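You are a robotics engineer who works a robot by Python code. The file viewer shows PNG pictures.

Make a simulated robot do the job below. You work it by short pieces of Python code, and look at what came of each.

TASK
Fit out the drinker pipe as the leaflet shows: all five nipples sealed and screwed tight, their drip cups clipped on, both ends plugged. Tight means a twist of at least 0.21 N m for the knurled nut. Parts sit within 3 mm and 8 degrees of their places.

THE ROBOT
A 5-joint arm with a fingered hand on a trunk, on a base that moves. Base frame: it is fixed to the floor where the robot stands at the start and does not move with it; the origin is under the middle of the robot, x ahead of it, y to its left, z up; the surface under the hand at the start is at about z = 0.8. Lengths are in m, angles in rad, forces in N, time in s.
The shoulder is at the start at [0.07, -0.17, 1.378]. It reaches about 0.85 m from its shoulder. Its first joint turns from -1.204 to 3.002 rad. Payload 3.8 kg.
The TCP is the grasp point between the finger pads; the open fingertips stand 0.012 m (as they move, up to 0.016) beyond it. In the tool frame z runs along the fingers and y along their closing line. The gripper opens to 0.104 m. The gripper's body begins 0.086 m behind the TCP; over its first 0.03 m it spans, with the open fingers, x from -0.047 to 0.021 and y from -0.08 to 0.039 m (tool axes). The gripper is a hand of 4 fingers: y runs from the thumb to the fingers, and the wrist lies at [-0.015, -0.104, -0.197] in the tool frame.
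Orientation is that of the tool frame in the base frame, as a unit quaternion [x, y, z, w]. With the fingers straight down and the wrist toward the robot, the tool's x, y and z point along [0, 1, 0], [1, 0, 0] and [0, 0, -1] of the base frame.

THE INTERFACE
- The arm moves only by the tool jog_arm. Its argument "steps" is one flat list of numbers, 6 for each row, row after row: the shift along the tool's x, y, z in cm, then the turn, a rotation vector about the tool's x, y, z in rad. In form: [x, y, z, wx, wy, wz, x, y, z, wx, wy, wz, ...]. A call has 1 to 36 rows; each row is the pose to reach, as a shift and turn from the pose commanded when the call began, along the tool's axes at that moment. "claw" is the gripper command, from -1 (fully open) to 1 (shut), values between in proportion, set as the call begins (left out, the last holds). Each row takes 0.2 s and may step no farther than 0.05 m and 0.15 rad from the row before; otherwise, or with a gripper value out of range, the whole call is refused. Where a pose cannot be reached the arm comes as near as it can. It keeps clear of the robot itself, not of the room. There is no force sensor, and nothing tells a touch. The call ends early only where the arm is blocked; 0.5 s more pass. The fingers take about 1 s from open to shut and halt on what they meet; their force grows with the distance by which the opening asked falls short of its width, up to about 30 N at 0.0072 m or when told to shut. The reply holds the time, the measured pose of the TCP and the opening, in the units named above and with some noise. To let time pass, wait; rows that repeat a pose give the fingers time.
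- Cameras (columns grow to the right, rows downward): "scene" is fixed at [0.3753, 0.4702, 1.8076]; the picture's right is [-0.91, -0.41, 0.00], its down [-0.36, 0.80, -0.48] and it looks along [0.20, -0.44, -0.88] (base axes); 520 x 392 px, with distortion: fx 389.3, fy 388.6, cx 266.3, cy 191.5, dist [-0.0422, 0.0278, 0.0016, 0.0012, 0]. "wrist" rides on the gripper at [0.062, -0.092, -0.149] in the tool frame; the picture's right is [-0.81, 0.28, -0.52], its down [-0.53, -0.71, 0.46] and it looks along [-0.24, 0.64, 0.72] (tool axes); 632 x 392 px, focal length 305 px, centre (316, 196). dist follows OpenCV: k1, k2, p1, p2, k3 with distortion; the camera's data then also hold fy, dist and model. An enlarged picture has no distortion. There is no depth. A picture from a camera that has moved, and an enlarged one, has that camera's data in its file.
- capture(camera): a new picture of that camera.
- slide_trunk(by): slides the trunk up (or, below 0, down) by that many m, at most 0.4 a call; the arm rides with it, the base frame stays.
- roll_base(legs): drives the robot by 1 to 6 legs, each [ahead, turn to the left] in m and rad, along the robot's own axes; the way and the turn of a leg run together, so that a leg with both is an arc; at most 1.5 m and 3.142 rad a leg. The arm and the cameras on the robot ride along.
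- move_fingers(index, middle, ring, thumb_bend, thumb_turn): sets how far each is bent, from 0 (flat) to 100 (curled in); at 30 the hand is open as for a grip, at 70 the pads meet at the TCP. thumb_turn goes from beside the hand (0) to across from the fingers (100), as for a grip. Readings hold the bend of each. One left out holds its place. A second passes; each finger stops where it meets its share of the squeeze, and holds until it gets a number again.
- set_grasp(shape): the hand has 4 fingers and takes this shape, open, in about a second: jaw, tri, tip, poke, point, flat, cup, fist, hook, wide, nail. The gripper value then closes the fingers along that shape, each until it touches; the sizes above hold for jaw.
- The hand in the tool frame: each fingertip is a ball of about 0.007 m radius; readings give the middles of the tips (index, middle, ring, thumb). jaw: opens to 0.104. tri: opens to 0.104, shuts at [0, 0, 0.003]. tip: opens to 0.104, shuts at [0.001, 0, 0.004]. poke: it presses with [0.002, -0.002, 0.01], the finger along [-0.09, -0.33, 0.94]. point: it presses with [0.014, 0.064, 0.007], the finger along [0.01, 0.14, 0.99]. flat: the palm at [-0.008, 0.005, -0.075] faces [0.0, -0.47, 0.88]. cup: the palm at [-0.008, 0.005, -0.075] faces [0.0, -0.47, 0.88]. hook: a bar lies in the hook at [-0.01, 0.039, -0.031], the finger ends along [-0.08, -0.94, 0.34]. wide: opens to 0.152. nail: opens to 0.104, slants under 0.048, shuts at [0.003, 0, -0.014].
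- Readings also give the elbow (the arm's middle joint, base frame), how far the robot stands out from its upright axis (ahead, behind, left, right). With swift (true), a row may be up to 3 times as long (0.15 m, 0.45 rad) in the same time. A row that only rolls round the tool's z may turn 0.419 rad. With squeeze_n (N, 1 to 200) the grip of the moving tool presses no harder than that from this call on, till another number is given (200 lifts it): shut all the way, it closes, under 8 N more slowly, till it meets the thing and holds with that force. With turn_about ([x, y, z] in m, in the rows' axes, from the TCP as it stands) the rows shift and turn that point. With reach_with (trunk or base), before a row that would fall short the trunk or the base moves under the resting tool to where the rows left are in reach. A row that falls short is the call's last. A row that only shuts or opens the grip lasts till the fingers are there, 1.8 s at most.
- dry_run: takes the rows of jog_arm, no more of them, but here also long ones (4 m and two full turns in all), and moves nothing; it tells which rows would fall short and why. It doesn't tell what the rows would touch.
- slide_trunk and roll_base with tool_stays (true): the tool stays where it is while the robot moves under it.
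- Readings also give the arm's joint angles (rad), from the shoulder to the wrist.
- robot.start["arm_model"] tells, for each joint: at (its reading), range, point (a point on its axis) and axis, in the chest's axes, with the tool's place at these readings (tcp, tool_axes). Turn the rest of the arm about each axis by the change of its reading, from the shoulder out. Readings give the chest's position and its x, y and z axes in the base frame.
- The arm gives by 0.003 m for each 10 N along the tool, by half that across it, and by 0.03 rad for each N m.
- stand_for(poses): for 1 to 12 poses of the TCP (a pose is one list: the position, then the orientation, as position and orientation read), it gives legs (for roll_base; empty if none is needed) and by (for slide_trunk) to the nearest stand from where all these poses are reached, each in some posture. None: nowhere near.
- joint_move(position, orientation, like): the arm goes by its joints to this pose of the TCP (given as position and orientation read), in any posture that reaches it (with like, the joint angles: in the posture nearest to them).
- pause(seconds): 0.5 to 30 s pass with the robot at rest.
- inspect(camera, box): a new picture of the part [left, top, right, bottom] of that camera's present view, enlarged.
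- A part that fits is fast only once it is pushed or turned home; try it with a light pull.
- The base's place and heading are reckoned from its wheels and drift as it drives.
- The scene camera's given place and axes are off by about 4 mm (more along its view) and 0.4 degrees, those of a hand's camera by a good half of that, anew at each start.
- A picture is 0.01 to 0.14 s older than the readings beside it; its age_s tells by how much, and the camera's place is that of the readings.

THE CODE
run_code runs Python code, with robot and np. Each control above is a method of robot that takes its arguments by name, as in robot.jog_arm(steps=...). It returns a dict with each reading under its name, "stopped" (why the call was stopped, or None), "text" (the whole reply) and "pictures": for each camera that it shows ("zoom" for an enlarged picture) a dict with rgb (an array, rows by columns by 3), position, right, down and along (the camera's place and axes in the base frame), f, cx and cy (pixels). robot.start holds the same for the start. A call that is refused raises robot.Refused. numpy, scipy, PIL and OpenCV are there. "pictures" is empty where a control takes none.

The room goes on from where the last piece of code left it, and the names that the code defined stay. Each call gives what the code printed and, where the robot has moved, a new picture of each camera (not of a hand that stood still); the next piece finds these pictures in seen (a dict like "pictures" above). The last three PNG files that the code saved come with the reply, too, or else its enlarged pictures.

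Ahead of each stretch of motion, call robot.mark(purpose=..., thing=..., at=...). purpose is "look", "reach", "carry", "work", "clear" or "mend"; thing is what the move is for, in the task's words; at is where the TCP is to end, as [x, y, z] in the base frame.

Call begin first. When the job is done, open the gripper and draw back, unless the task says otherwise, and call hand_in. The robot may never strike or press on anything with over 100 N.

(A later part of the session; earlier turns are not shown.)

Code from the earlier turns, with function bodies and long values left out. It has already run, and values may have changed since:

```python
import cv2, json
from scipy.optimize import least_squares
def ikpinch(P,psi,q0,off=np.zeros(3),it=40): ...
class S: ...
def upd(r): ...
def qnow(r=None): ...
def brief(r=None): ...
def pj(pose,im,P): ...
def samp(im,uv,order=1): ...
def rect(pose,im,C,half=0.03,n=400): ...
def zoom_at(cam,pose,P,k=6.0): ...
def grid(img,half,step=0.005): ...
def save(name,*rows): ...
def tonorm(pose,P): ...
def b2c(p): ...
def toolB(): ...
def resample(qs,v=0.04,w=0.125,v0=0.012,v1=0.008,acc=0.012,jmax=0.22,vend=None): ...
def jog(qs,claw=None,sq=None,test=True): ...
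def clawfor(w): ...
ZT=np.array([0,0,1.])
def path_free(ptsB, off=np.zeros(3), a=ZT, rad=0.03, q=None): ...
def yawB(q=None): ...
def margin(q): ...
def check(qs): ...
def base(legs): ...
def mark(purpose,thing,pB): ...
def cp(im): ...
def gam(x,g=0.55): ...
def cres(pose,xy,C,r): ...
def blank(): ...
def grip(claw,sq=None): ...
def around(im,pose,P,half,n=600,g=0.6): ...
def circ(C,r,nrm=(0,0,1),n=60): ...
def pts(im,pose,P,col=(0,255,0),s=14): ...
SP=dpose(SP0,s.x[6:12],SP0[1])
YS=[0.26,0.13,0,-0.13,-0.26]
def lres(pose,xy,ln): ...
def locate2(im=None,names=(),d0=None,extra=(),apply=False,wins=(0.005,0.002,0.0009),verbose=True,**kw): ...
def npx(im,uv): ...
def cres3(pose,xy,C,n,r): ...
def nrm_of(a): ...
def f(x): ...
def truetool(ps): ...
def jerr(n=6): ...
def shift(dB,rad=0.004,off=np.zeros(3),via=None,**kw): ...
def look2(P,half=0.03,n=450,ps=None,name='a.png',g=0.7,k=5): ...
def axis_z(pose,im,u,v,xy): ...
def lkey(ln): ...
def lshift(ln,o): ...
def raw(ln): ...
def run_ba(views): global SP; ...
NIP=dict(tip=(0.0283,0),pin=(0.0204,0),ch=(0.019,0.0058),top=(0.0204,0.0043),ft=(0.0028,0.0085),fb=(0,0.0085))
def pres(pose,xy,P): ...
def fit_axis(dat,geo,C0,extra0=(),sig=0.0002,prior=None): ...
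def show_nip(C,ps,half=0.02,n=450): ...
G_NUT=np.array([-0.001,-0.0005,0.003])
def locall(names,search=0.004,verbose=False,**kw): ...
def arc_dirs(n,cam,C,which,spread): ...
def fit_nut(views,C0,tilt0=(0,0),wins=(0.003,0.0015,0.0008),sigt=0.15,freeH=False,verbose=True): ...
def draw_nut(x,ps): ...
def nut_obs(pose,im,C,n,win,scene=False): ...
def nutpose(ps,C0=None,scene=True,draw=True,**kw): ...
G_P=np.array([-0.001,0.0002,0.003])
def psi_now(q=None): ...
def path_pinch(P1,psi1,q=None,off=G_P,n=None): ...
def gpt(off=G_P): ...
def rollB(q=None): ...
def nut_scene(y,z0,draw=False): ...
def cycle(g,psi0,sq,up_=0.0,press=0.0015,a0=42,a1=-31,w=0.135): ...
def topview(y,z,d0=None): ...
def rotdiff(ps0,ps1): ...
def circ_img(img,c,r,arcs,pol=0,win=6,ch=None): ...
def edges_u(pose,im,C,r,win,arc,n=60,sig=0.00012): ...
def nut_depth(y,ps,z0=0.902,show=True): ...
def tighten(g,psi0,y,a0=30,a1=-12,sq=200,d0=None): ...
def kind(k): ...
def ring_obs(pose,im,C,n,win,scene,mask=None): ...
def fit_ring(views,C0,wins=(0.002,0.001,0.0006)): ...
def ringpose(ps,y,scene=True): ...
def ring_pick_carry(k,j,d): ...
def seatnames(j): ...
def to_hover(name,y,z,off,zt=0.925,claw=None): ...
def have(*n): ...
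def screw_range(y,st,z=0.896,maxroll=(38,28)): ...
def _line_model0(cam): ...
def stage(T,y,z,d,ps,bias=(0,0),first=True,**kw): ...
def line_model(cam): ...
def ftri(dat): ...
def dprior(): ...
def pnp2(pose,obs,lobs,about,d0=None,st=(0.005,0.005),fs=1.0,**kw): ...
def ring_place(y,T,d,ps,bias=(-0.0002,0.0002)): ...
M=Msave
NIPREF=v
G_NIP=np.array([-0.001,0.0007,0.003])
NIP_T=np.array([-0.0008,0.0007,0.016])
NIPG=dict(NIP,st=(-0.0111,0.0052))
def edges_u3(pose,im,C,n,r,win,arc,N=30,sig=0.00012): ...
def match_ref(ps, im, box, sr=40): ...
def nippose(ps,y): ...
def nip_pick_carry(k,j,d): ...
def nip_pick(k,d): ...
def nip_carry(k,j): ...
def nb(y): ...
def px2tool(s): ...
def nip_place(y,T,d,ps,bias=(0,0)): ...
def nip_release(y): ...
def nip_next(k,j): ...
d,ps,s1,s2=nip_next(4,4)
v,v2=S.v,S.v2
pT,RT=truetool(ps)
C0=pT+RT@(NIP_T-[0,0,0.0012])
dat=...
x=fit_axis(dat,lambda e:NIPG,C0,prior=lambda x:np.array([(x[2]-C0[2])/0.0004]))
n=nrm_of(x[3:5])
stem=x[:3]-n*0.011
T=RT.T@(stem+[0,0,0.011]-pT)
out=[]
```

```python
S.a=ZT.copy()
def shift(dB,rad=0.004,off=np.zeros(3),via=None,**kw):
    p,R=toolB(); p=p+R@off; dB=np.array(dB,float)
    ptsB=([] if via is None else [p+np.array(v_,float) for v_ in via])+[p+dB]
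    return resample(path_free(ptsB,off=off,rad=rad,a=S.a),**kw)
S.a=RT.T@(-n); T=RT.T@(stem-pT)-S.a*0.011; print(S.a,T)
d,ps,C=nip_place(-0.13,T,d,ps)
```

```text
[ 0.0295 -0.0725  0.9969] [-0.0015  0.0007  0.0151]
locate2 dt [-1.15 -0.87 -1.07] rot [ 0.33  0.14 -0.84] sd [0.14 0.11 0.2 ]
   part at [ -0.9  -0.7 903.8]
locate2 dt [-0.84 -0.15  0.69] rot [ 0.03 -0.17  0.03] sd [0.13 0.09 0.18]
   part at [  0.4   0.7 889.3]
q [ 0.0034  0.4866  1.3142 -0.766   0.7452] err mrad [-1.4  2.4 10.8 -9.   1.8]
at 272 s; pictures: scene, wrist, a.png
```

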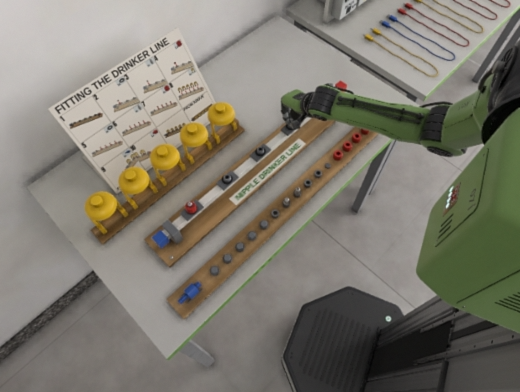

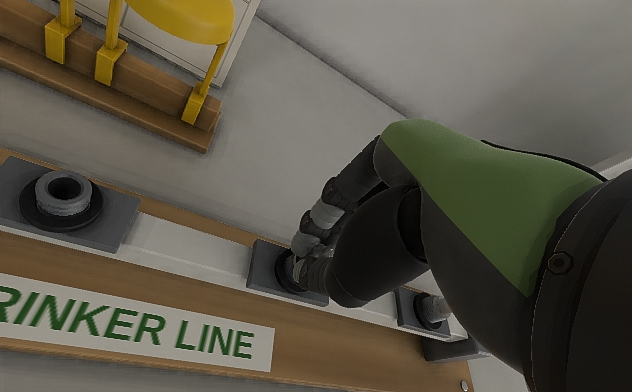

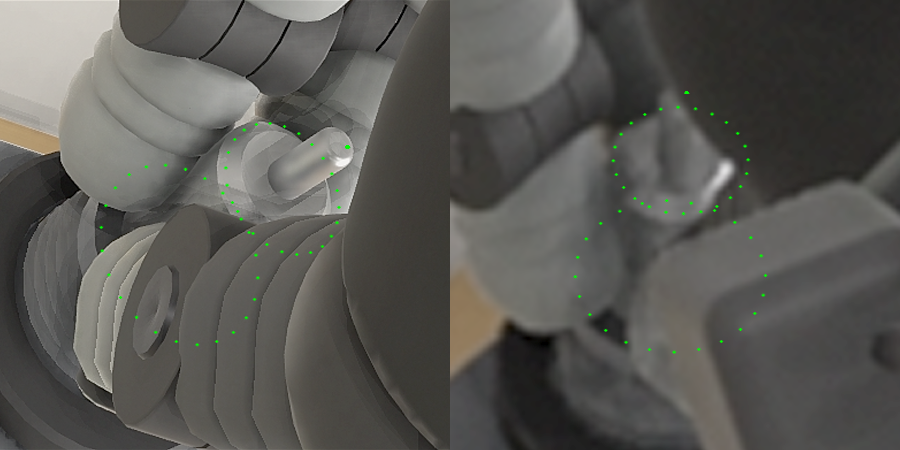

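```python
nip_release(-0.13); S.a=ZT.copy()
d,ps,s1,s2=nip_next(3,3)
```

```text
margin 0.405
yaw 7.1
locall dt [ 0.68 -0.23 -0.14] rot [ 0.18  0.18 -0.17] sd [0.13 0.07 0.24] {'nip3': 0.07, 'nip2': 0.03} lines 0.38
locall dt [-0.83 -0.08  0.22] rot [ 0.15  0.26 -0.2 ] sd [0.16 0.06 0.21] {'nip3': 0.03, 'nip2': 0.05} lines 0.55
to nipple [ 0.   0.1 -0.2]
width 0.0044 bend [69.0, 69.0, 97.0, 68.0, 100.0] tips [[0.0092, 0.0078, 0.0041], [-0.0084, 0.0077, 0.0043], [-0.0248, -0.0065, -0.0579], [-0.0002, -0.0102, 0.0032]]
margin 0.38
0.0013 [[0.0095, 0.0073, 0.0042], [-0.0086, 0.0083, 0.0057], [-0.0245, -0.0052, -0.0659], [-0.0002, -0.0102, 0.0032]] yaw -3.9
locate2 dt [-0.25  0.54 -1.85] rot [ 0.04  0.33 -0.11] sd [0.13 0.12 0.16]
   shift px top [ 10 -23] 0.7 low [  3 -20] 0.29
   nominal flange [ -0.3   0.7 910.1]
at 281 s; pictures: scene, wrist, a.png
```

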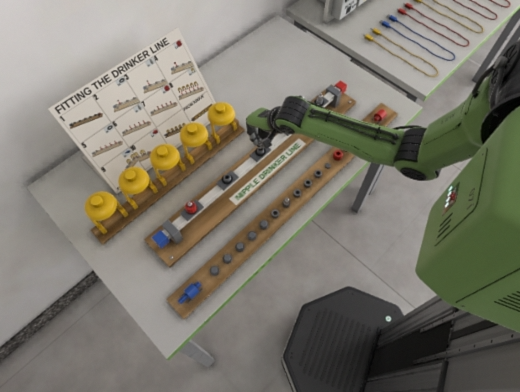

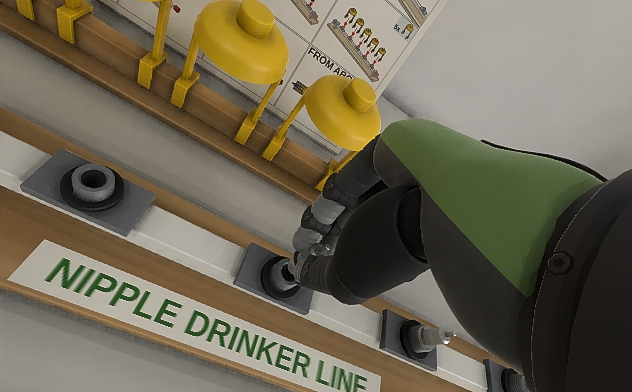

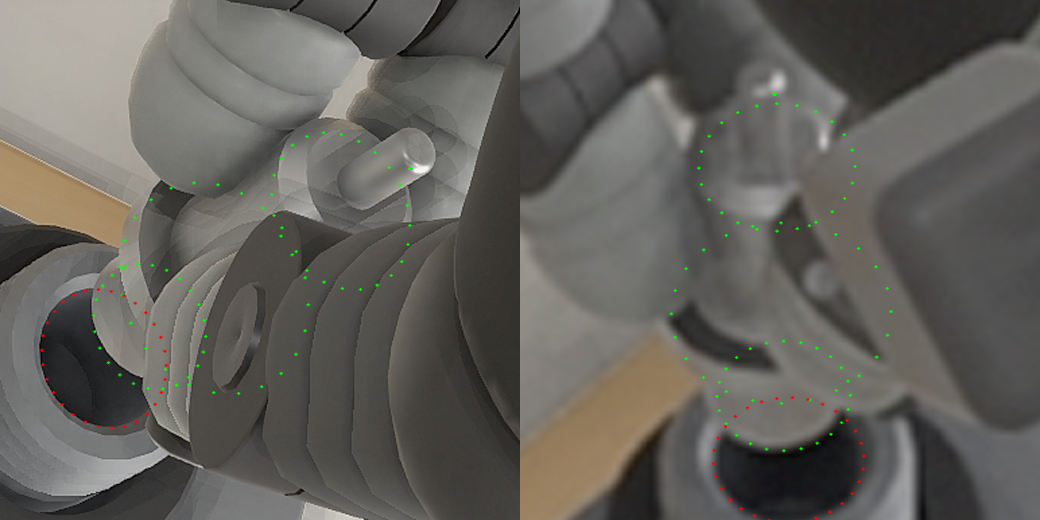

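```python
T=NIP_T+px2tool((1,-17)); print(T)
d,ps,C=nip_place(0.0,T,d,ps,bias=(0,0.0002))
```

```text
[-0.0005  0.0019  0.016 ]
locate2 dt [-0.08 -0.13 -2.3 ] rot [ 0.1   0.39 -0.33] sd [0.13 0.12 0.15]
   part at [  0.1  -0.5 903.1]
locate2 dt [-1.15  0.11  0.3 ] rot [ 0.1   0.04 -0.13] sd [0.12 0.11 0.14]
   part at [ -1.    0.2 890.1]
q [ 0.1053  0.2792  1.358  -0.8767  0.4732] err mrad [ -0.3   1.8  10.  -11.3   2.8]
at 283 s; pictures: scene, wrist, a.png
```

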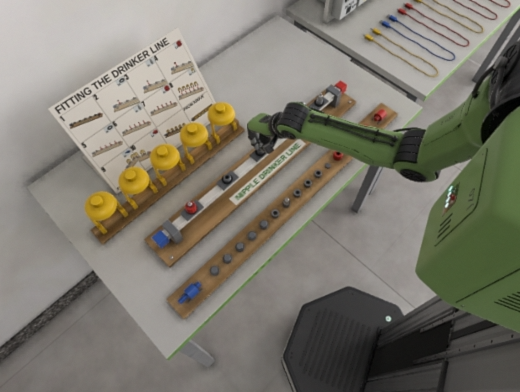

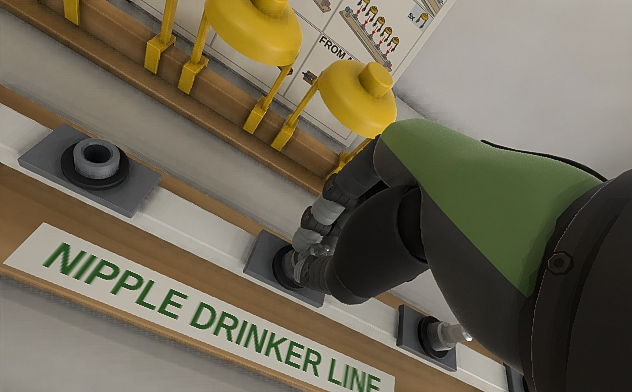

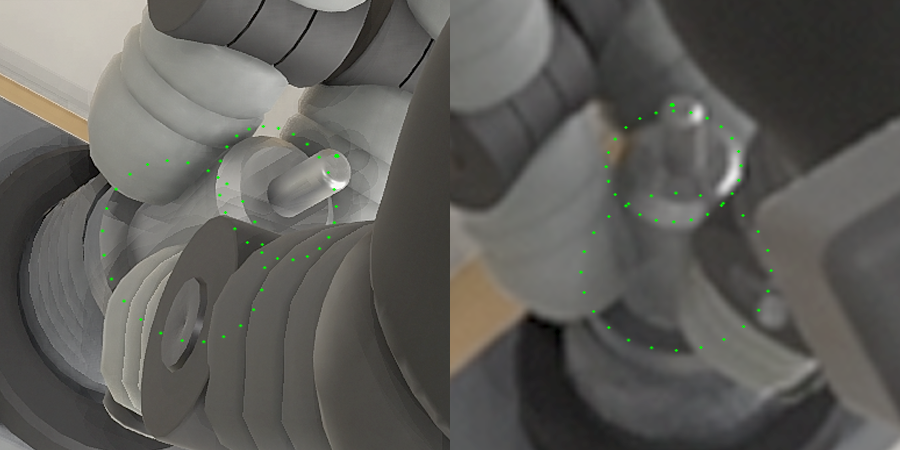

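```python
nip_release(0.0)
d,ps,s1,s2=nip_next(2,2)
```

```text
margin 0.304
yaw 12.6
locall dt [-1.52  0.59  1.17] rot [ 0.21  0.19 -0.08] sd [0.16 0.12 0.31] {'nip2': 0.04} lines 0.3
locall dt [ 0.53 -0.62 -1.26] rot [ 0.13  0.22 -0.06] sd [0.23 0.1  0.3 ] {'nip2': 0.03} lines 0.24
to nipple [-1.3  0.6  1.3]
width 0.0045 bend [69.0, 68.0, 95.0, 67.0, 100.0] tips [[0.0091, 0.0081, 0.0047], [-0.0088, 0.0086, 0.004], [-0.0252, -0.0066, -0.0559], [-0.0007, -0.0108, 0.0025]]
margin 0.23
0.0023 [[0.0091, 0.0081, 0.0047], [-0.0087, 0.0052, 0.0028], [-0.0256, -0.004, -0.0657], [0.0008, -0.0105, 0.003]] yaw 15.0
locate2 dt [-0.    0.48 -2.07] rot [ 0.21  0.36 -0.12] sd [0.18 0.15 0.19]
   shift px top [  9 -40] 0.2 low [ -5 -19] 0.43
   nominal flange [ -0.2   0.7 909.9]
at 291 s; pictures: scene, wrist, a.png
```

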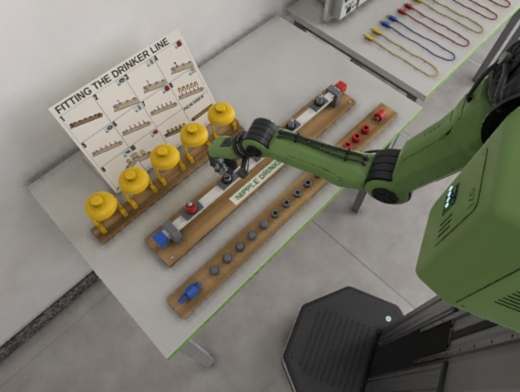

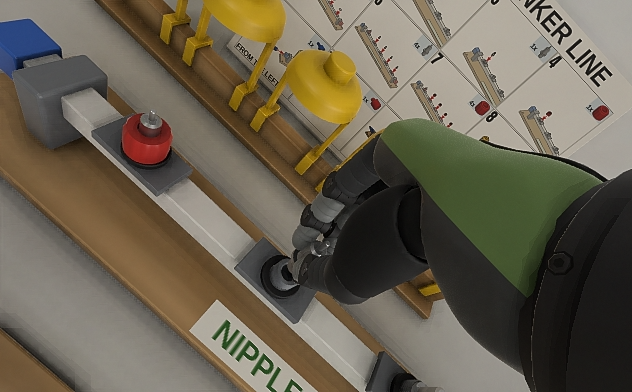

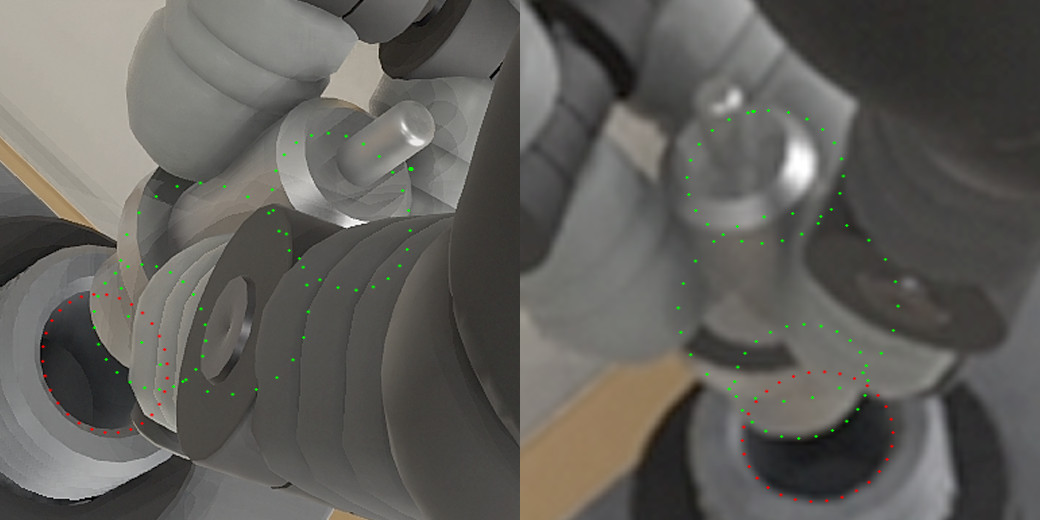

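```python
v,v2=S.v,S.v2; pT,RT=truetool(ps); C0=pT+RT@(NIP_T-[0,0,0.001])
dat=[(ps,npx(v,[(416,122)]),'tip'),(ps,npx(v,[(357,161)]),'pin'),(ps,npx(v,[(276,155),(280,125),(297,104),(325,97),(355,104),(285,190),(310,216),(345,227),(411,170)]),'ch'),
(ps,npx(v,[(117,245),(120,210),(133,186),(122,280),(133,305)]),'fb'),(ps,npx(v,[(90,305),(94,277),(108,260),(95,330),(110,352),(128,366)]),'st'),
(SP,npx(v2,[(200,98)]),'tip'),(SP,npx(v2,[(165,200),(190,224),(225,230),(262,218),(288,190),(297,160)]),'ch'),(SP,npx(v2,[(212,412),(232,430),(265,438),(300,433),(328,416),(340,398)]),'st')]
x=fit_axis(dat,lambda e:NIPG,C0,prior=lambda x:np.array([(x[2]-C0[2])/0.0006])); n=nrm_of(x[3:5])
stem=x[:3]-n*0.011; S.a=RT.T@(-n); T=RT.T@(stem-pT)-S.a*0.011; print('stem',stem,'T',T,S.a)
assert np.degrees(np.hypot(*x[3:5]))<7
d,ps,C=nip_place(0.13,T,d,ps,bias=(0,0.0003))
```

```text
C [-0.0011  0.1327  0.9136] tilt deg [3.6976 0.6457] extra [] sd [0.0003 0.0001 0.0005 0.0045 0.0039] rms 2.0380990526530773
stem [-0.0018  0.1326  0.9027] T [0.0014 0.0003 0.0123] [ 0.0006 -0.0601  0.9982]
locate2 dt [-0.05 -1.25 -2.64] rot [ 0.07  0.6  -0.3 ] sd [0.18 0.19 0.2 ]
   part at [ -0.1  -1.5 902.9]
locate2 dt [ 0.62 -0.75  1.46] rot [-0.    0.03  0.06] sd [0.17 0.16 0.19]
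   part at [  0.8   0.5 891.6]
q [ 0.2045  0.0698  1.2448 -0.7468  0.1049] err mrad [  3.5   0.2  10.2 -14.2  -1.9]
at 293 s; pictures: scene, wrist, a.png
```

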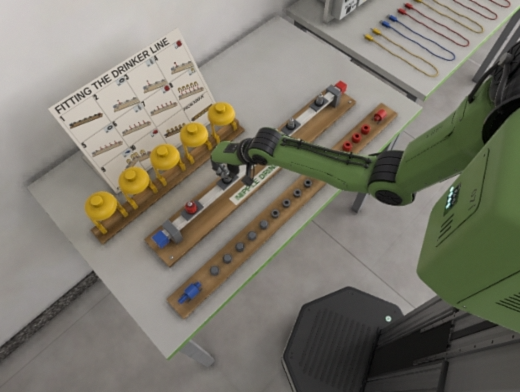

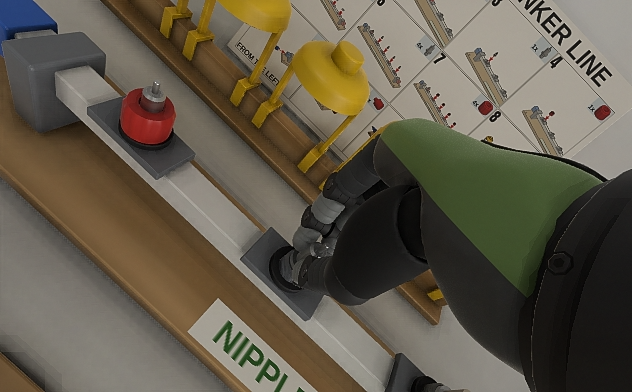

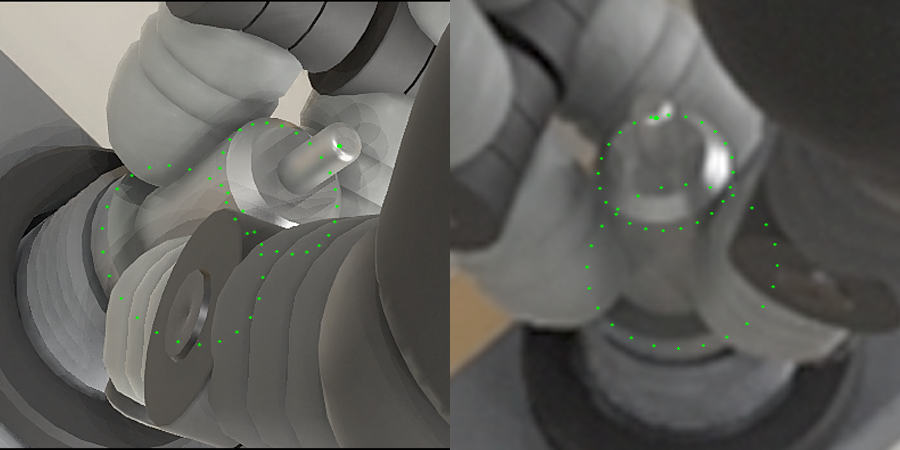

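```python
nip_release(0.13); S.a=ZT.copy()
g=gpt(G_NUT)
jog(resample(path_free([(g[0],g[1],0.955),(-0.09,0.0,0.95)],off=G_NUT,rad=0.02),v0=0.006))
mark('reach','knurled nut',(-0.15,-0.184,0.825))
base([[0,-0.178]]); S.hs=0.01; print(gpt(G_NUT))
qs=path_free([(-0.15,-0.184,0.915),(-0.15,-0.184,0.872)],off=G_NUT,rad=0.025); print(check(qs)); jog(resample(qs))
upd(robot.set_grasp(shape='tip'))
d,ps=locall(have('nut2','nut3','nut4','nut5'),search=0.008)
out=[]
for y in YS:
    v_=around(zoom_at('scene',SP,(0,y,0.897)),SP,(0,y,0.897),0.026,260,0.7)
    for k in ('tip','ch'): pts(v_,SP,circ((0,y,0.890+NIP[k][0]),NIP[k][1],n=16))
    out.append(v_['rgb'])
save('a.png',out)
```

```text
stand [-0.5964  0.1105  1.482 ] heading 0.18989086992191884
[-0.1179 -0.0887  0.95  ]
0.47006323408167083
locall dt [ 0.03  0.01 -1.67] rot [ 0.2  -0.04 -0.02] sd [0.08 0.09 0.13] {'nut2': 0.03, 'nut5': 0.02} lines 0.16
at 300 s; pictures: scene, wrist, a.png
```

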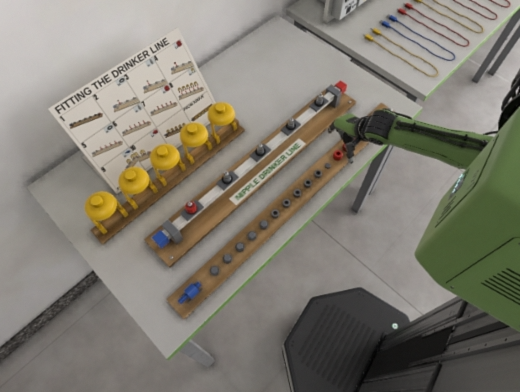

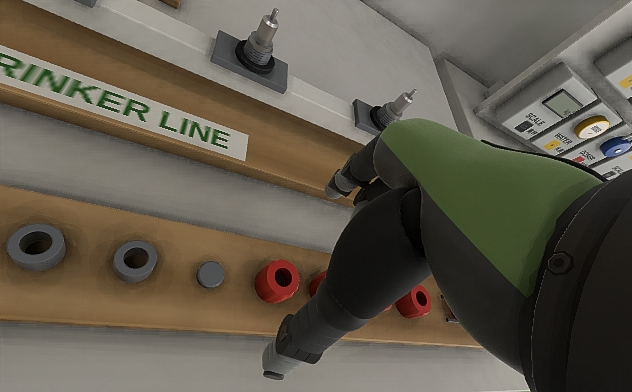

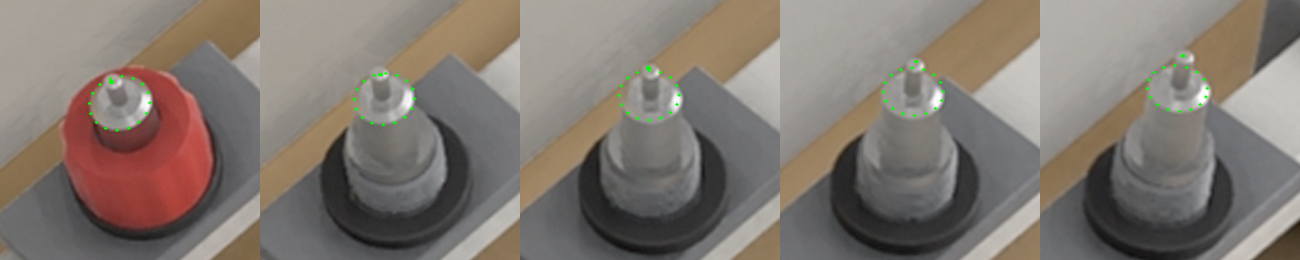

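```python
S.hs=0.005; G_NUT=np.array([-0.001,0.0,0.003]); NUT_T=np.array([-0.0011,0.0003,-0.0046])
def nut_pick(k,d):
    yk=M['nut%d'%k][0][1]; S.CB=(S.CB[0],S.CB[1]+d[:3])
    jog(resample(path_free([(-0.15,yk,0.85),(-0.15,yk,0.8215)],off=G_NUT,rad=0.008),v=0.012,v0=0.006,v1=0.005),claw=clawfor(0.038))
    d,ps=locall(have('nut%d'%k,'nut%d'%(k+2))); pT,RT=truetool(ps); e=np.array([-0.15,yk,0.8217])-(pT+RT@G_NUT); print('to nut',np.round(e*1e3,1)); blank()
    assert np.abs(e).max()<0.004
    if np.abs(e).max()>0.0014: jog(shift(e,v=0.003),claw=clawfor(0.032))
    grip(1,10); t=np.array(S.r['fingertips']); assert 0.032<t[0,1]-t[3,1]<0.042
def nut_carry(k,j):
    y=YS[j-1]; M['x_nut%d'%k]=M.pop('nut%d'%k)
    mark('carry','knurled nut',(0,y,0.90)); g=gpt(G_NUT); ym=g[1]+(y-g[1])*0.45
    qs=path_free([(g[0],g[1],0.885),(-0.10,ym,0.958),(0,y,0.962),(0,y,0.942)],off=G_NUT,rad=[0.035,0.04,0.015]); print('margin',round(check(qs),2))
    jog(resample(qs,v0=0.004,v1=0.005)); print(S.r['grip_width'],'yaw',round(yawB(),1))
nut_pick(2,d); nut_carry(2,2)
d,ps=locate2(wins=(0.004,0.0015,0.0009)); x=nutpose(ps); pT,RT=truetool(ps); print('in tool',RT.T@(x[:3]-pT))
```

```text
locall dt [0.53 0.73 0.45] rot [0.15 0.   0.1 ] sd [0.09 0.11 0.14] {'nut2': 0.03, 'nut4': 0.03} lines 0.21
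to nut [-0.5 -0.7 -0.2]
width 0.0203 bend [62.0, 97.0, 99.0, 61.0, 100.0] tips [[0.0004, 0.0158, 0.0035], [-0.0101, -0.0027, -0.0528], [-0.0254, -0.0068, -0.0615], [-0.0001, -0.0204, 0.0037]]
margin 0.06
0.0203 yaw 20.0
locate2 dt [ 0.44 -0.8   0.77] rot [0.05 0.27 0.06] sd [0.22 0.16 0.22]
    pipe_nb:-0.07(141) pipe_ft:0.04(22) pipe_ft:0.02(30) pipe_ft:0.03(10) pl_nb:0.03(27) pl_endt:0.12(8) pl_ft:-0.03(6) pl_nb:0.03(26) pl_endt:0.07(7) pl_endt:-0.13(6) pl_ft:-0.04(6) lab_n:0.03(33) lab_f:0.02(51) lab_l:-0.04(13) pl_endb:0.29(7) pl_endb:-0.11(7) {}
nut top [-0.0001  0.1289  0.9506] tilt [-0.4 -0.4] H 0.022 sd [0.11 0.05 0.17] [('hole', 71), ('bot', 18), ('hole', 72), ('bot', 26)]
in tool [-0.001  -0.0007 -0.0048]
at 306 s; pictures: scene, wrist, a.png
```

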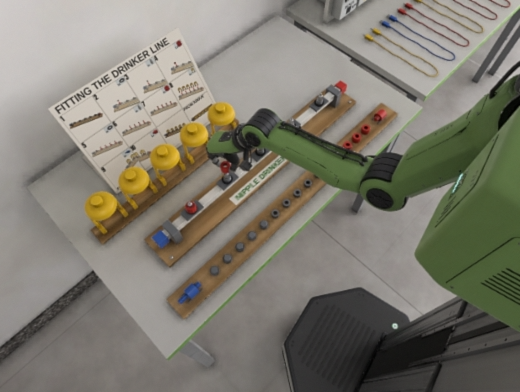

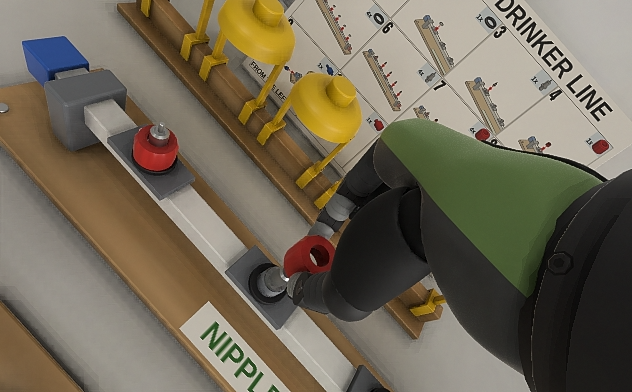

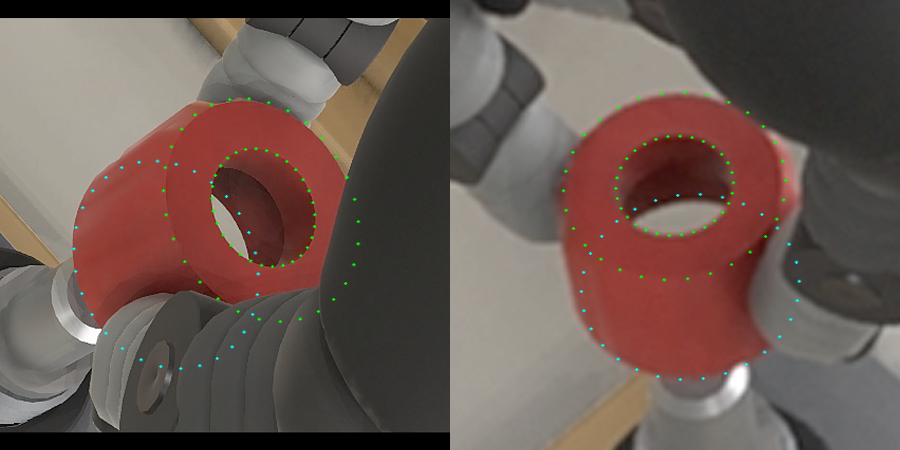

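```python
def nut_lower(y,T,d,ps,scene=True):
    d,ps,C=stage(T,y,0.9185,d,ps,v=0.01,v0=0.004,v1=0.004,bias=(0,0.0003))
    assert np.abs(C[:2]-[0,y]).max()<0.002
    d,ps,C=stage(T,y,0.9042,d,ps,first=False,v=0.004,v0=0.002,v1=0.002); jerr(1)
    x=nutpose(ps,(0,y,0.9065),scene=scene); return d,ps,x
T=RT.T@(x[:3]-pT)
d,ps,x=nut_lower(0.13,T,d,ps); print('depth',nut_depth(0.13,ps,0.9065))
```

```text
locate2 dt [ 1.36 -0.94  0.46] rot [-0.1   0.27  0.13] sd [0.17 0.2  0.21]
   part at [  0.9   0.2 918.2]
locate2 dt [1.11 0.31 1.81] rot [ 0.22 -0.19 -0.19] sd [0.16 0.18 0.2 ]
   part at [ -0.3   1.2 905.5]
q [ 0.3493 -0.0943  1.0501 -0.7603 -0.1471] err mrad [-0.3  0.3  7.9 -3.7  2.1]
nut top [-0.0012  0.1309  0.9084] tilt [-0.7 -1.1] H 0.0221 sd [0.12 0.07 0.21] [('hole', 66), ('bot', 20), ('hole', 68), ('bot', 26)]
depth 2.55
at 308 s; pictures: scene, wrist, a.png
```

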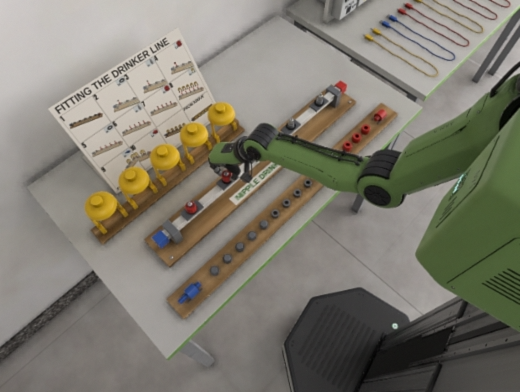

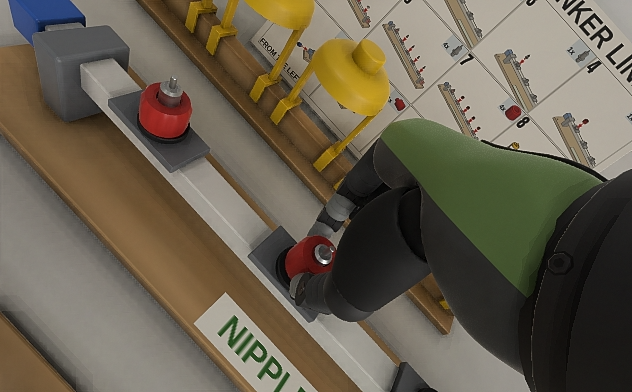

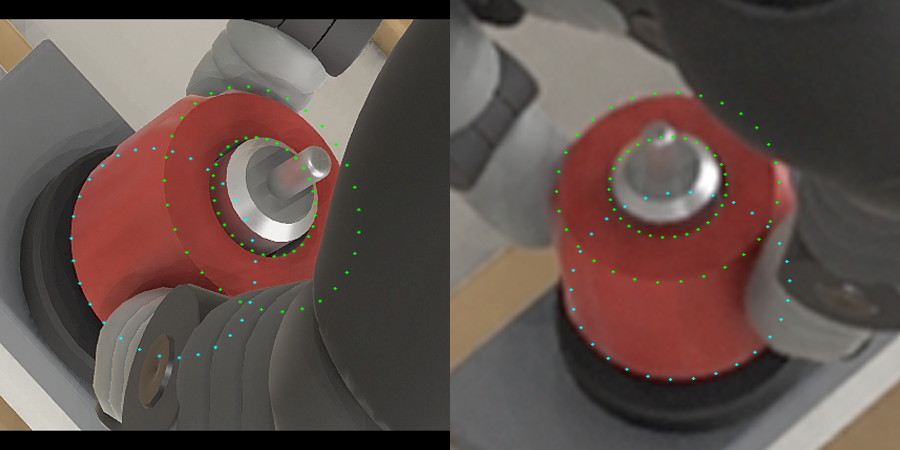

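```python
def limits(g,psi0,maxroll=(37,29)):
    out=[]; h=np.arctan2(S.CB[0][1,0],S.CB[0][0,0]); q0=ikpinch(b2c(g),psi0-h,S.q,off=G_P)[0]
    for s,mr in zip((1,-1),maxroll):
        qq=q0.copy(); last=0
        for dd in np.arange(1,70):
            q2,e,_=ikpinch(b2c(g),psi0-h+s*np.radians(dd),qq,off=G_P,it=15)
            if e>1e-5 or margin(q2)<0.02 or abs(rollB(q2))>mr or np.abs(q2-qq).max()>0.07: break
            qq=q2; last=dd
        out.append(s*last)
    return out
class Screw:
    def __init__(s,y,dfree,dep):
        s.y=y; s.df=np.array(dfree,float); s.dep=dep; s.psi=psi_now(); s.tot=0; s.ims=[]
        s.a0,s.a1=limits(s.g(),s.psi); print('stroke',s.a0,s.a1,'about yaw',round(np.degrees(s.psi),1))
    def g(s): return np.array([0,s.y,0.909-s.dep*1e-3-0.0082])-s.df
    def measure(s):
        d,ps=locate2(wins=(0.004,0.0015,0.0009),d0=np.r_[s.df,dprior()[3:]],verbose=False); s.ps=ps; s.d=d
        n=nut_depth(s.y,ps,0.909-s.dep*1e-3-0.0003); gain=n-s.dep; s.dep=n; s.ims.append(cv2.resize(S.tv,(220,220),interpolation=cv2.INTER_AREA))
        print('   t',S.r['time'],'turned',s.tot,'depth',n,'gain',round(gain,2),'w',S.r['grip_width'],'jerr',np.round((qnow()-S.q)*1e3)); return gain
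    def first(s):
        mark('work','knurled nut',(0,s.y,0.90)); g=gpt(); g2=np.r_[s.g()[:2],g[2]]
        jog(resample(path_pinch(g2,s.psi+np.radians(s.a1)),w=0.10,v0=0.015,v1=0.015)); s.tot+=-s.a1; s.measure()
    def stroke(s,sq,press=0.0,a0=None,a1=None):
        a0=s.a0 if a0 is None else a0; a1=s.a1 if a1 is None else a1
        cycle(s.g(),s.psi,sq,press=press,a0=a0,a1=a1); s.tot+=a0-a1; return s.measure()
    def show(s,n=6): save('a.png',s.ims[-n:])
sc=Screw(0.13,(0.001,-0.0005,0.0005),2.55); sc.first()
for i in range(3): sc.stroke(10,press=0.0012)
sc.show()
```

```text
stroke 33 -37 about yaw 19.5
locate2 dt [ 1.17 -0.65  0.58] rot [-0.01  0.04  0.2 ] sd [0.17 0.14 0.28]
   t 310.7 turned 37 depth 2.8 gain 0.25 w 0.0202 jerr [ 0. -1.  7. -9. -2.]
locate2 dt [ 1.08  0.07 -0.62] rot [-0.02 -0.02  0.12] sd [0.17 0.14 0.27]
   t 318.3 turned 107 depth 3.04 gain 0.24 w 0.0243 jerr [ 2. -1. -0. -3. -3.]
locate2 dt [ 1.19 -0.53 -0.71] rot [0.15 0.04 0.06] sd [0.17 0.13 0.27]
   t 326.2 turned 177 depth 0.22 gain -2.82 w 0.0227 jerr [ 2. -1.  1. -4.  4.]
locate2 dt [ 1.62  0.78 -0.02] rot [ 0.23  0.29 -0.2 ] sd [0.17 0.14 0.27]
   t 334.2 turned 247 depth 0.29 gain 0.07 w 0.0258 jerr [  3.  -0.   2. -10.   5.]
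at 334 s; pictures: scene, wrist, a.png
```

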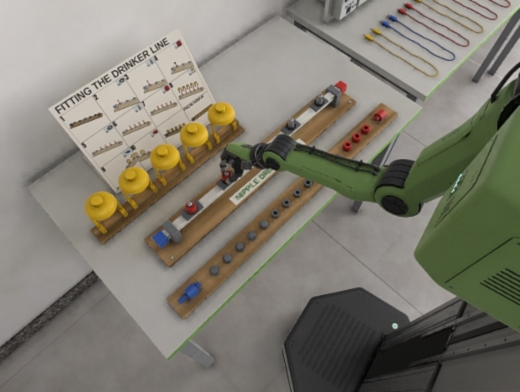

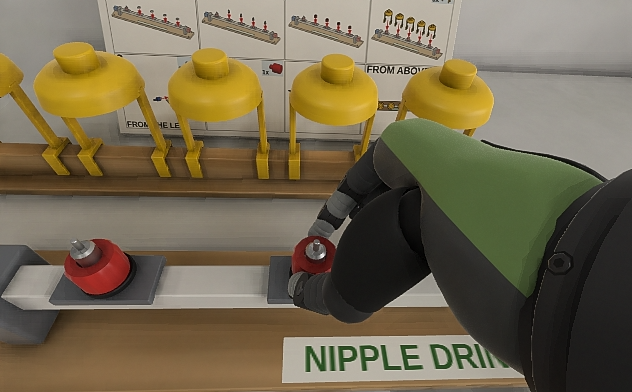

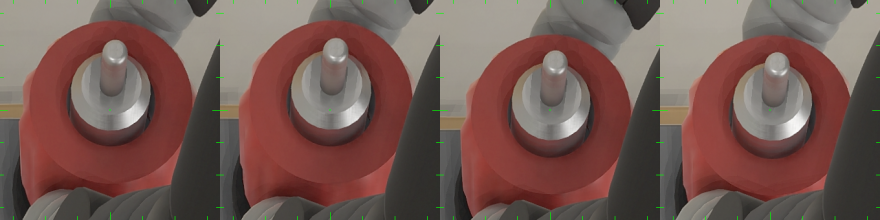

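```python
def nut_depth(y,ps,z0=0.902,rng=0.0025):
    a=zoom_at('wrist',ps,(0,y,0.903),k=6); w=ps[1]-np.array([0,y,0.9]); t0_=np.arctan2(w[1],w[0])
    def D_(a0,a1,n): th=np.linspace(t0_+a0,t0_+a1,n); return np.stack([np.cos(th),np.sin(th),0*th],1)
    Cn=np.array([0,y,0.909]); g=np.arange(-0.0021,0.0022,0.0003); O=np.stack(np.meshgrid(g,g,[0]),-1).reshape(-1,3); D=D_(-1.6,1.6,40)
    V=[samp(a,pj(ps,a,Cn+O[:,None]+D*(0.00595+s_)))[...,1] for s_ in (-0.0003,0.0003)]; Cn=Cn+O[np.nanmean(np.clip(V[0]-V[1],-40,40),1).argmax()]
    for win in (0.0005,0.0003):
        P=edges_u(ps,a,Cn,0.00595,win,(t0_-2.2,t0_+2.2),80)
        Cn[:2]=least_squares(lambda c:np.r_[(np.linalg.norm(P[:,:2]-c[:2],axis=1)-c[2])/5e-5,(c[2]-0.00595)/1e-5],np.r_[Cn[:2],0.00595],x_scale=1e-3,loss='cauchy').x[:2]
    side=np.array([-np.sin(t0_),np.cos(t0_),0]); zs=np.arange(z0-rng,z0+rng,0.0001); ss=np.arange(-0.0008,0.0009,0.0002)
    Cs=np.array([np.r_[Cn[:2],z]+side*s_ for z in zs for s_ in ss])
    def sc_(D,r):
        V=[samp(a,pj(ps,a,Cs[:,None]+D*(r+s_))) for s_ in (-0.00015,0.00015)]; return np.nanmean(np.minimum(np.linalg.norm(V[0]-V[1],axis=2),14),1)
    c=Cs[(sc_(D_(-1.2,1.2,30),0.00675)+2*sc_(D_(-3.1,3.1,70),0.01245)).argmax()]
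    for win in (0.0004,0.0003):
        xy1=tonorm(ps,edges_u(ps,a,c,0.00675,win,(t0_-1.2,t0_+1.2))); xy2=tonorm(ps,edges_u(ps,a,c,0.01245,win,(t0_-3.1,t0_+3.1),120))
        def f(p): C=np.r_[Cn[:2],p[0]]+side*p[1]; return np.r_[cres(ps,xy1,C,0.00675),cres(ps,xy2,C,0.01245)]/6e-5
        p=least_squares(f,[c[2],(c-Cn)@side],x_scale=1e-3,loss='cauchy').x; c=np.r_[Cn[:2],p[0]]+side*p[1]
    S.tv=grid(gam(rect(ps,a,c-[0,0,0.002],0.017,340),0.7),0.017)
    return round((0.909-c[2])*1e3,2)
sc.dep=nut_depth(0.13,sc.ps,0.9055); print(sc.dep); save('a.png',S.tv)
```

```text
3.67
at 334 s; pictures: a.png
```

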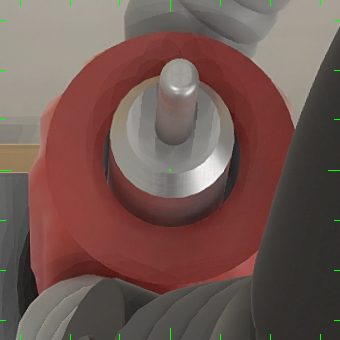

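```python
SEAT=8.68
def run_down(s,nmax=16):
    for i in range(nmax):
        full=s.a0-s.a1; rem=(SEAT-s.dep)*180
        if rem<full-12: break
        gain=s.stroke(10 if s.dep<6.3 else 18,press=0.0004)
        if not(0.1<gain<0.75): print('odd gain'); break
    s.show(); print('remaining deg',round((SEAT-s.dep)*180))
run_down(sc)
```

```text
locate2 dt [ 1.35 -0.53 -0.76] rot [ 0.16  0.21 -0.01] sd [0.17 0.13 0.27]
   t 342.2 turned 317 depth 4.02 gain 0.35 w 0.0201 jerr [ 3. -1.  0. -7.  4.]
locate2 dt [0.86 0.16 0.37] rot [ 0.01 -0.02  0.13] sd [0.17 0.14 0.27]
   t 350.2 turned 387 depth 4.29 gain 0.27 w 0.0211 jerr [-0. -1.  6. -6. -3.]
locate2 dt [ 1.29 -0.28 -0.64] rot [ 0.22  0.01 -0.04] sd [0.17 0.13 0.27]
   t 358.1 turned 457 depth 4.54 gain 0.25 w 0.0204 jerr [-1. -1.  4. -2.  4.]
locate2 dt [ 1.74  0.21 -0.51] rot [ 0.27  0.11 -0.17] sd [0.16 0.13 0.27]
   t 366.1 turned 527 depth 4.9 gain 0.36 w 0.0218 jerr [ 4. -1. -2. -3.  5.]
locate2 dt [ 1.29 -0.75 -1.39] rot [-0.1   0.14  0.26] sd [0.16 0.13 0.27]
   t 374.0 turned 597 depth 5.25 gain 0.35 w 0.0207 jerr [ 2.  1. -2. -3. -3.]
locate2 dt [ 0.96 -0.54 -0.68] rot [ 0.14 -0.01 -0.15] sd [0.17 0.14 0.27]
   t 381.9 turned 667 depth 5.56 gain 0.31 w 0.0222 jerr [ 1.  1. -0. -1.  2.]
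locate2 dt [ 0.77 -0.89 -0.78] rot [-0.24 -0.01  0.31] sd [0.16 0.13 0.27]
   t 389.5 turned 737 depth 5.95 gain 0.39 w 0.0237 jerr [-0.  1.  5. -6. -3.]
locate2 dt [ 0.67 -0.55 -1.46] rot [0.01 0.07 0.24] sd [0.16 0.13 0.26]
   t 397.6 turned 807 depth 6.28 gain 0.33 w 0.0236 jerr [ 0. -1. -1. -0. -2.]
locate2 dt [ 1.47 -0.44 -1.81] rot [-0.11  0.08  0.63] sd [0.16 0.13 0.27]
   t 405.4 turned 877 depth 6.66 gain 0.38 w 0.0233 jerr [ 4. -1. -5.  0.  2.]
locate2 dt [ 1.48 -1.45 -2.11] rot [ 0.02  0.22 -0.04] sd [0.16 0.13 0.27]
   t 413.3 turned 947 depth 7.07 gain 0.41 w 0.0206 jerr [ 5.  1. -7. -3.  2.]
locate2 dt [ 1.09 -1.17 -1.1 ] rot [-0.36  0.04  0.68] sd [0.17 0.14 0.28]
   t 420.7 turned 1017 depth 7.39 gain 0.32 w 0.0208 jerr [ 3.  1. -0. -3. -2.]
locate2 dt [ 1.08 -0.82 -1.31] rot [ 0.01 -0.01  0.21] sd [0.16 0.13 0.27]
   t 428.3 turned 1087 depth 7.77 gain 0.38 w 0.0201 jerr [ 2.  1. -3.  1.  4.]
locate2 dt [ 0.58 -1.73 -2.03] rot [-0.15  0.39  0.12] sd [0.16 0.13 0.27]
   t 436.3 turned 1157 depth 8.09 gain 0.32 w 0.0222 jerr [ 4.  3. -3. -8.  2.]
locate2 dt [ 1.38 -0.6  -0.84] rot [ 0.04  0.01 -0.06] sd [0.16 0.13 0.27]
   t 444.3 turned 1227 depth 8.44 gain 0.35 w 0.0209 jerr [ 3.  1. -2. -2.  2.]
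remaining deg 43
at 444 s; pictures: scene, wrist, a.png
```

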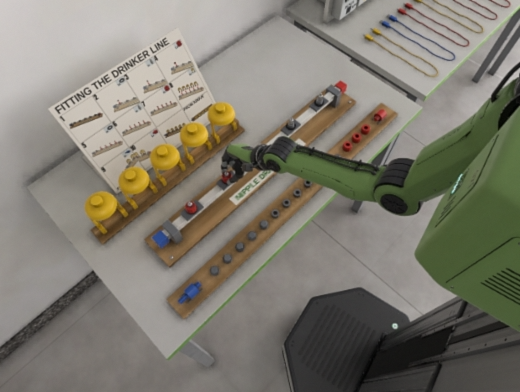

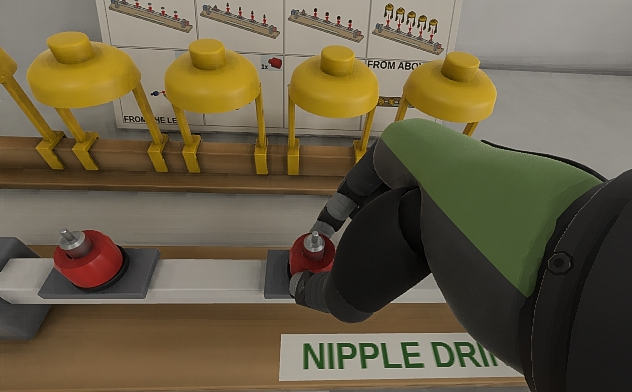

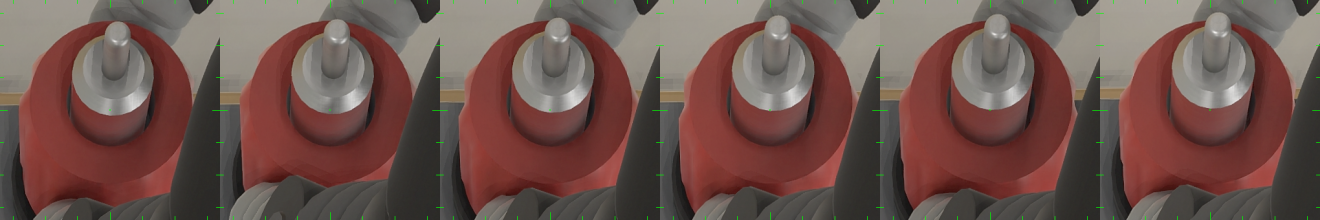

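```python
sc.off=(sc.d-dprior())[:2]; print(sc.off)
def _measure(s):
    d0=dprior(); d0[:2]+=getattr(s,'off',s.df[:2])
    d,ps=locate2(wins=(0.004,0.0015,0.0009),d0=d0,verbose=False); s.ps=ps; s.d=d
    s.off=0.5*getattr(s,'off',(d-dprior())[:2])+0.5*(d-dprior())[:2]
    n=nut_depth(s.y,ps,0.909-s.dep*1e-3-0.0002); gain=n-s.dep; s.dep=n; s.ims.append(cv2.resize(S.tv,(220,220),interpolation=cv2.INTER_AREA)); s.last=S.tv
    print('   t',S.r['time'],'turned',s.tot,'depth',n,'gain',round(gain,2),'w',S.r['grip_width'],'jerr',np.round((qnow()-S.q)*1e3),'tips x',S.r['fingertips'][0][0],S.r['fingertips'][3][0]); return gain
Screw.measure=_measure
b4=S.tv
sc.stroke(200); save('a.png',[b4,S.tv])
```

```text
[ 0.     -0.0003]
locate2 dt [10.91  7.01  3.76] rot [ 0.71 -0.79 -0.18] sd [0.19 0.15 0.36]
   t 452.3 turned 1297 depth 7.49 gain -0.95 w 0.0094 jerr [ 23.  -3. -21.  14.   9.] tips x 0.0016 0.0127
at 453 s; pictures: scene, wrist, a.png
```

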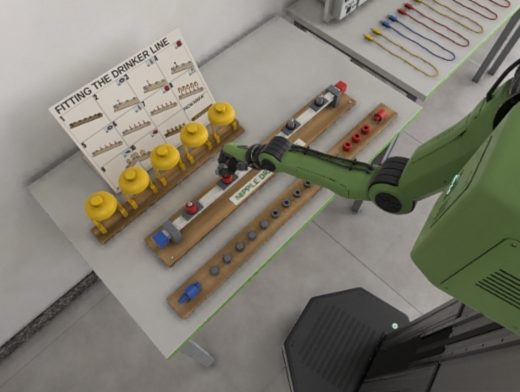

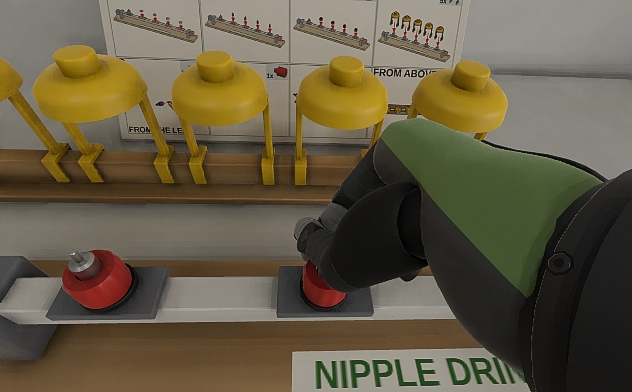

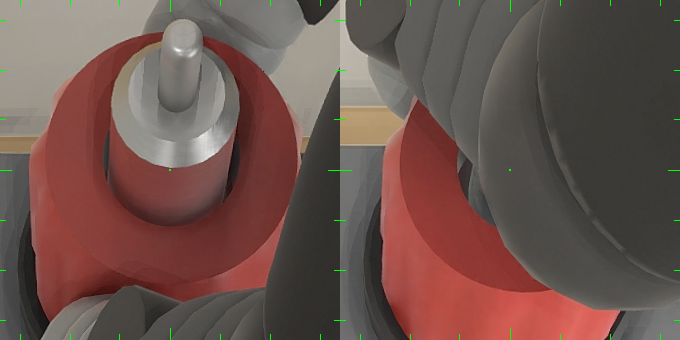

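```python
brief(); ps=sc.ps
look2((0,0.13,0.9),half=0.05,n=600,ps=ps,k=2.5)
pT,RT=truetool(ps); print(pT+np.array(S.r['fingertips'])@RT.T)
```

```text
time 452.3
position [0.709, 0.0131, 0.8976]
orientation [0.869, 0.424, 0.229, -0.109]
grip_width 0.0094
shape tip
bend [72.0, 100.0, 100.0, 80.0, 98.0]
fingertips [[0.0016, 0.0026, 0.0009], [-0.0075, -0.002, -0.0589], [-0.0246, -0.0044, -0.0662], [0.0127, 0.0099, -0.0063]]
joint angles [0.255, -0.065, 0.0, 1.072, 0.0, -0.518, 0.665]
robot x, y, heading [0.1356, 0.2, -0.162]
chest position [0.137, 0.2008, 1.4783]
chest axes [[0.9867, -0.1628, -0.0032], [0.1628, 0.9867, -0.0029], [0.0036, 0.0023, 1.0]]
[[ 0.0126  0.138   0.8984]
 [-0.0036  0.1038  0.9457]
 [-0.0115  0.0869  0.9436]
 [ 0.0213  0.1416  0.9102]]
at 453 s; pictures: a.png
```

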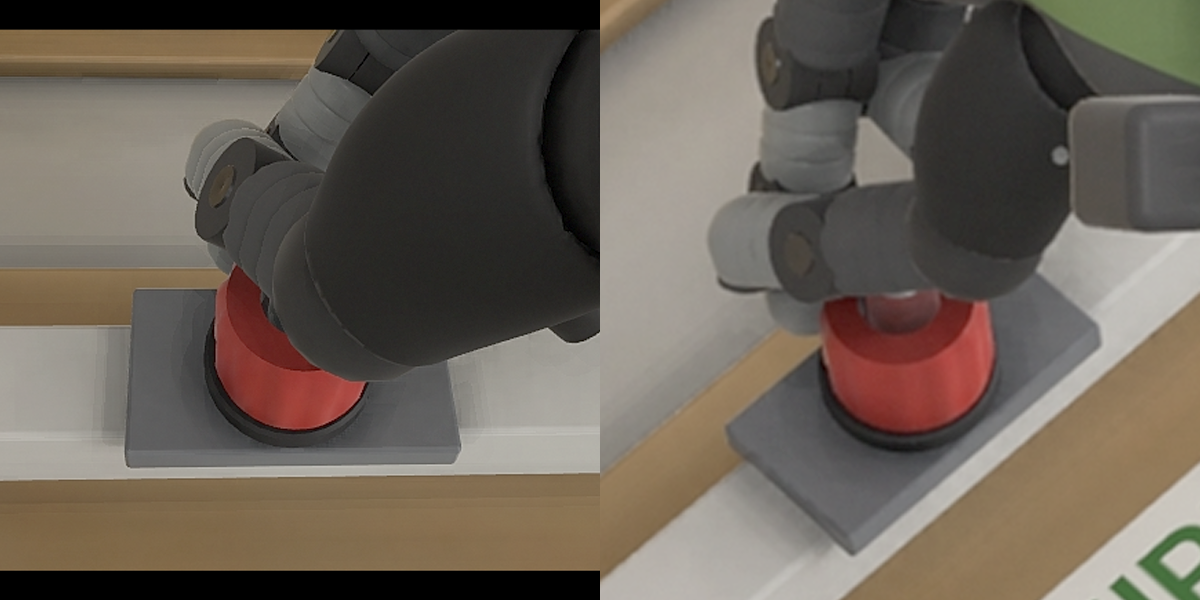

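```python
mark('mend','knurled nut',(0,0.13,0.93))
g=gpt()
qs=path_pinch(g+[0,0,0.034],psi_now())
jog(resample(qs,v=0.016,v0=0.016,v1=0.008,acc=0.02),claw=clawfor(0.04),sq=10); brief()
d0=dprior(); d,ps=locate2(wins=(0.004,0.0015,0.0009),d0=d0)
look2((0,0.13,0.897),half=0.03,n=500,ps=ps); o=[S.v['rgb'],S.v2['rgb']]
print(nut_depth(0.13,ps,0.9005)); save('a.png',o,[b4,S.tv])
```

```text
time 453.8
position [0.6975, 0.0095, 0.9264]
orientation [0.87, 0.425, 0.223, -0.111]
grip_width 0.033
shape tip
bend [55.0, 96.0, 97.0, 56.0, 99.0]
fingertips [[0.0007, 0.0267, 0.0046], [-0.0086, -0.0019, -0.0503], [-0.0253, -0.0063, -0.0593], [0.0036, -0.0225, 0.0021]]
joint angles [0.201, -0.066, 0.0, 1.26, 0.0, -0.668, 0.654]
robot x, y, heading [0.1353, 0.2001, -0.164]
chest position [0.1332, 0.1999, 1.4799]
chest axes [[0.9864, -0.1646, -0.0006], [0.1646, 0.9864, -0.0003], [0.0006, 0.0002, 1.0]]
locate2 dt [ 0.5  -0.3  -1.39] rot [0.  0.1 0. ] sd [0.2  0.16 0.28]
    pipe_nb:-0.08(109) pipe_ft:0.03(30) pipe_ft:0.02(10) pl_ft:0.11(3) pl_ft:-0.35(3) pl_nb:0.03(27) pl_endt:0.20(8) pl_ft:0.00(3) pl_nb:0.04(10) pl_endt:0.13(8) lab_n:0.03(54) lab_f:-0.00(58) lab_l:-0.00(13) pl_endb:0.55(8) {}
7.9
at 454 s; pictures: scene, wrist, a.png
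```

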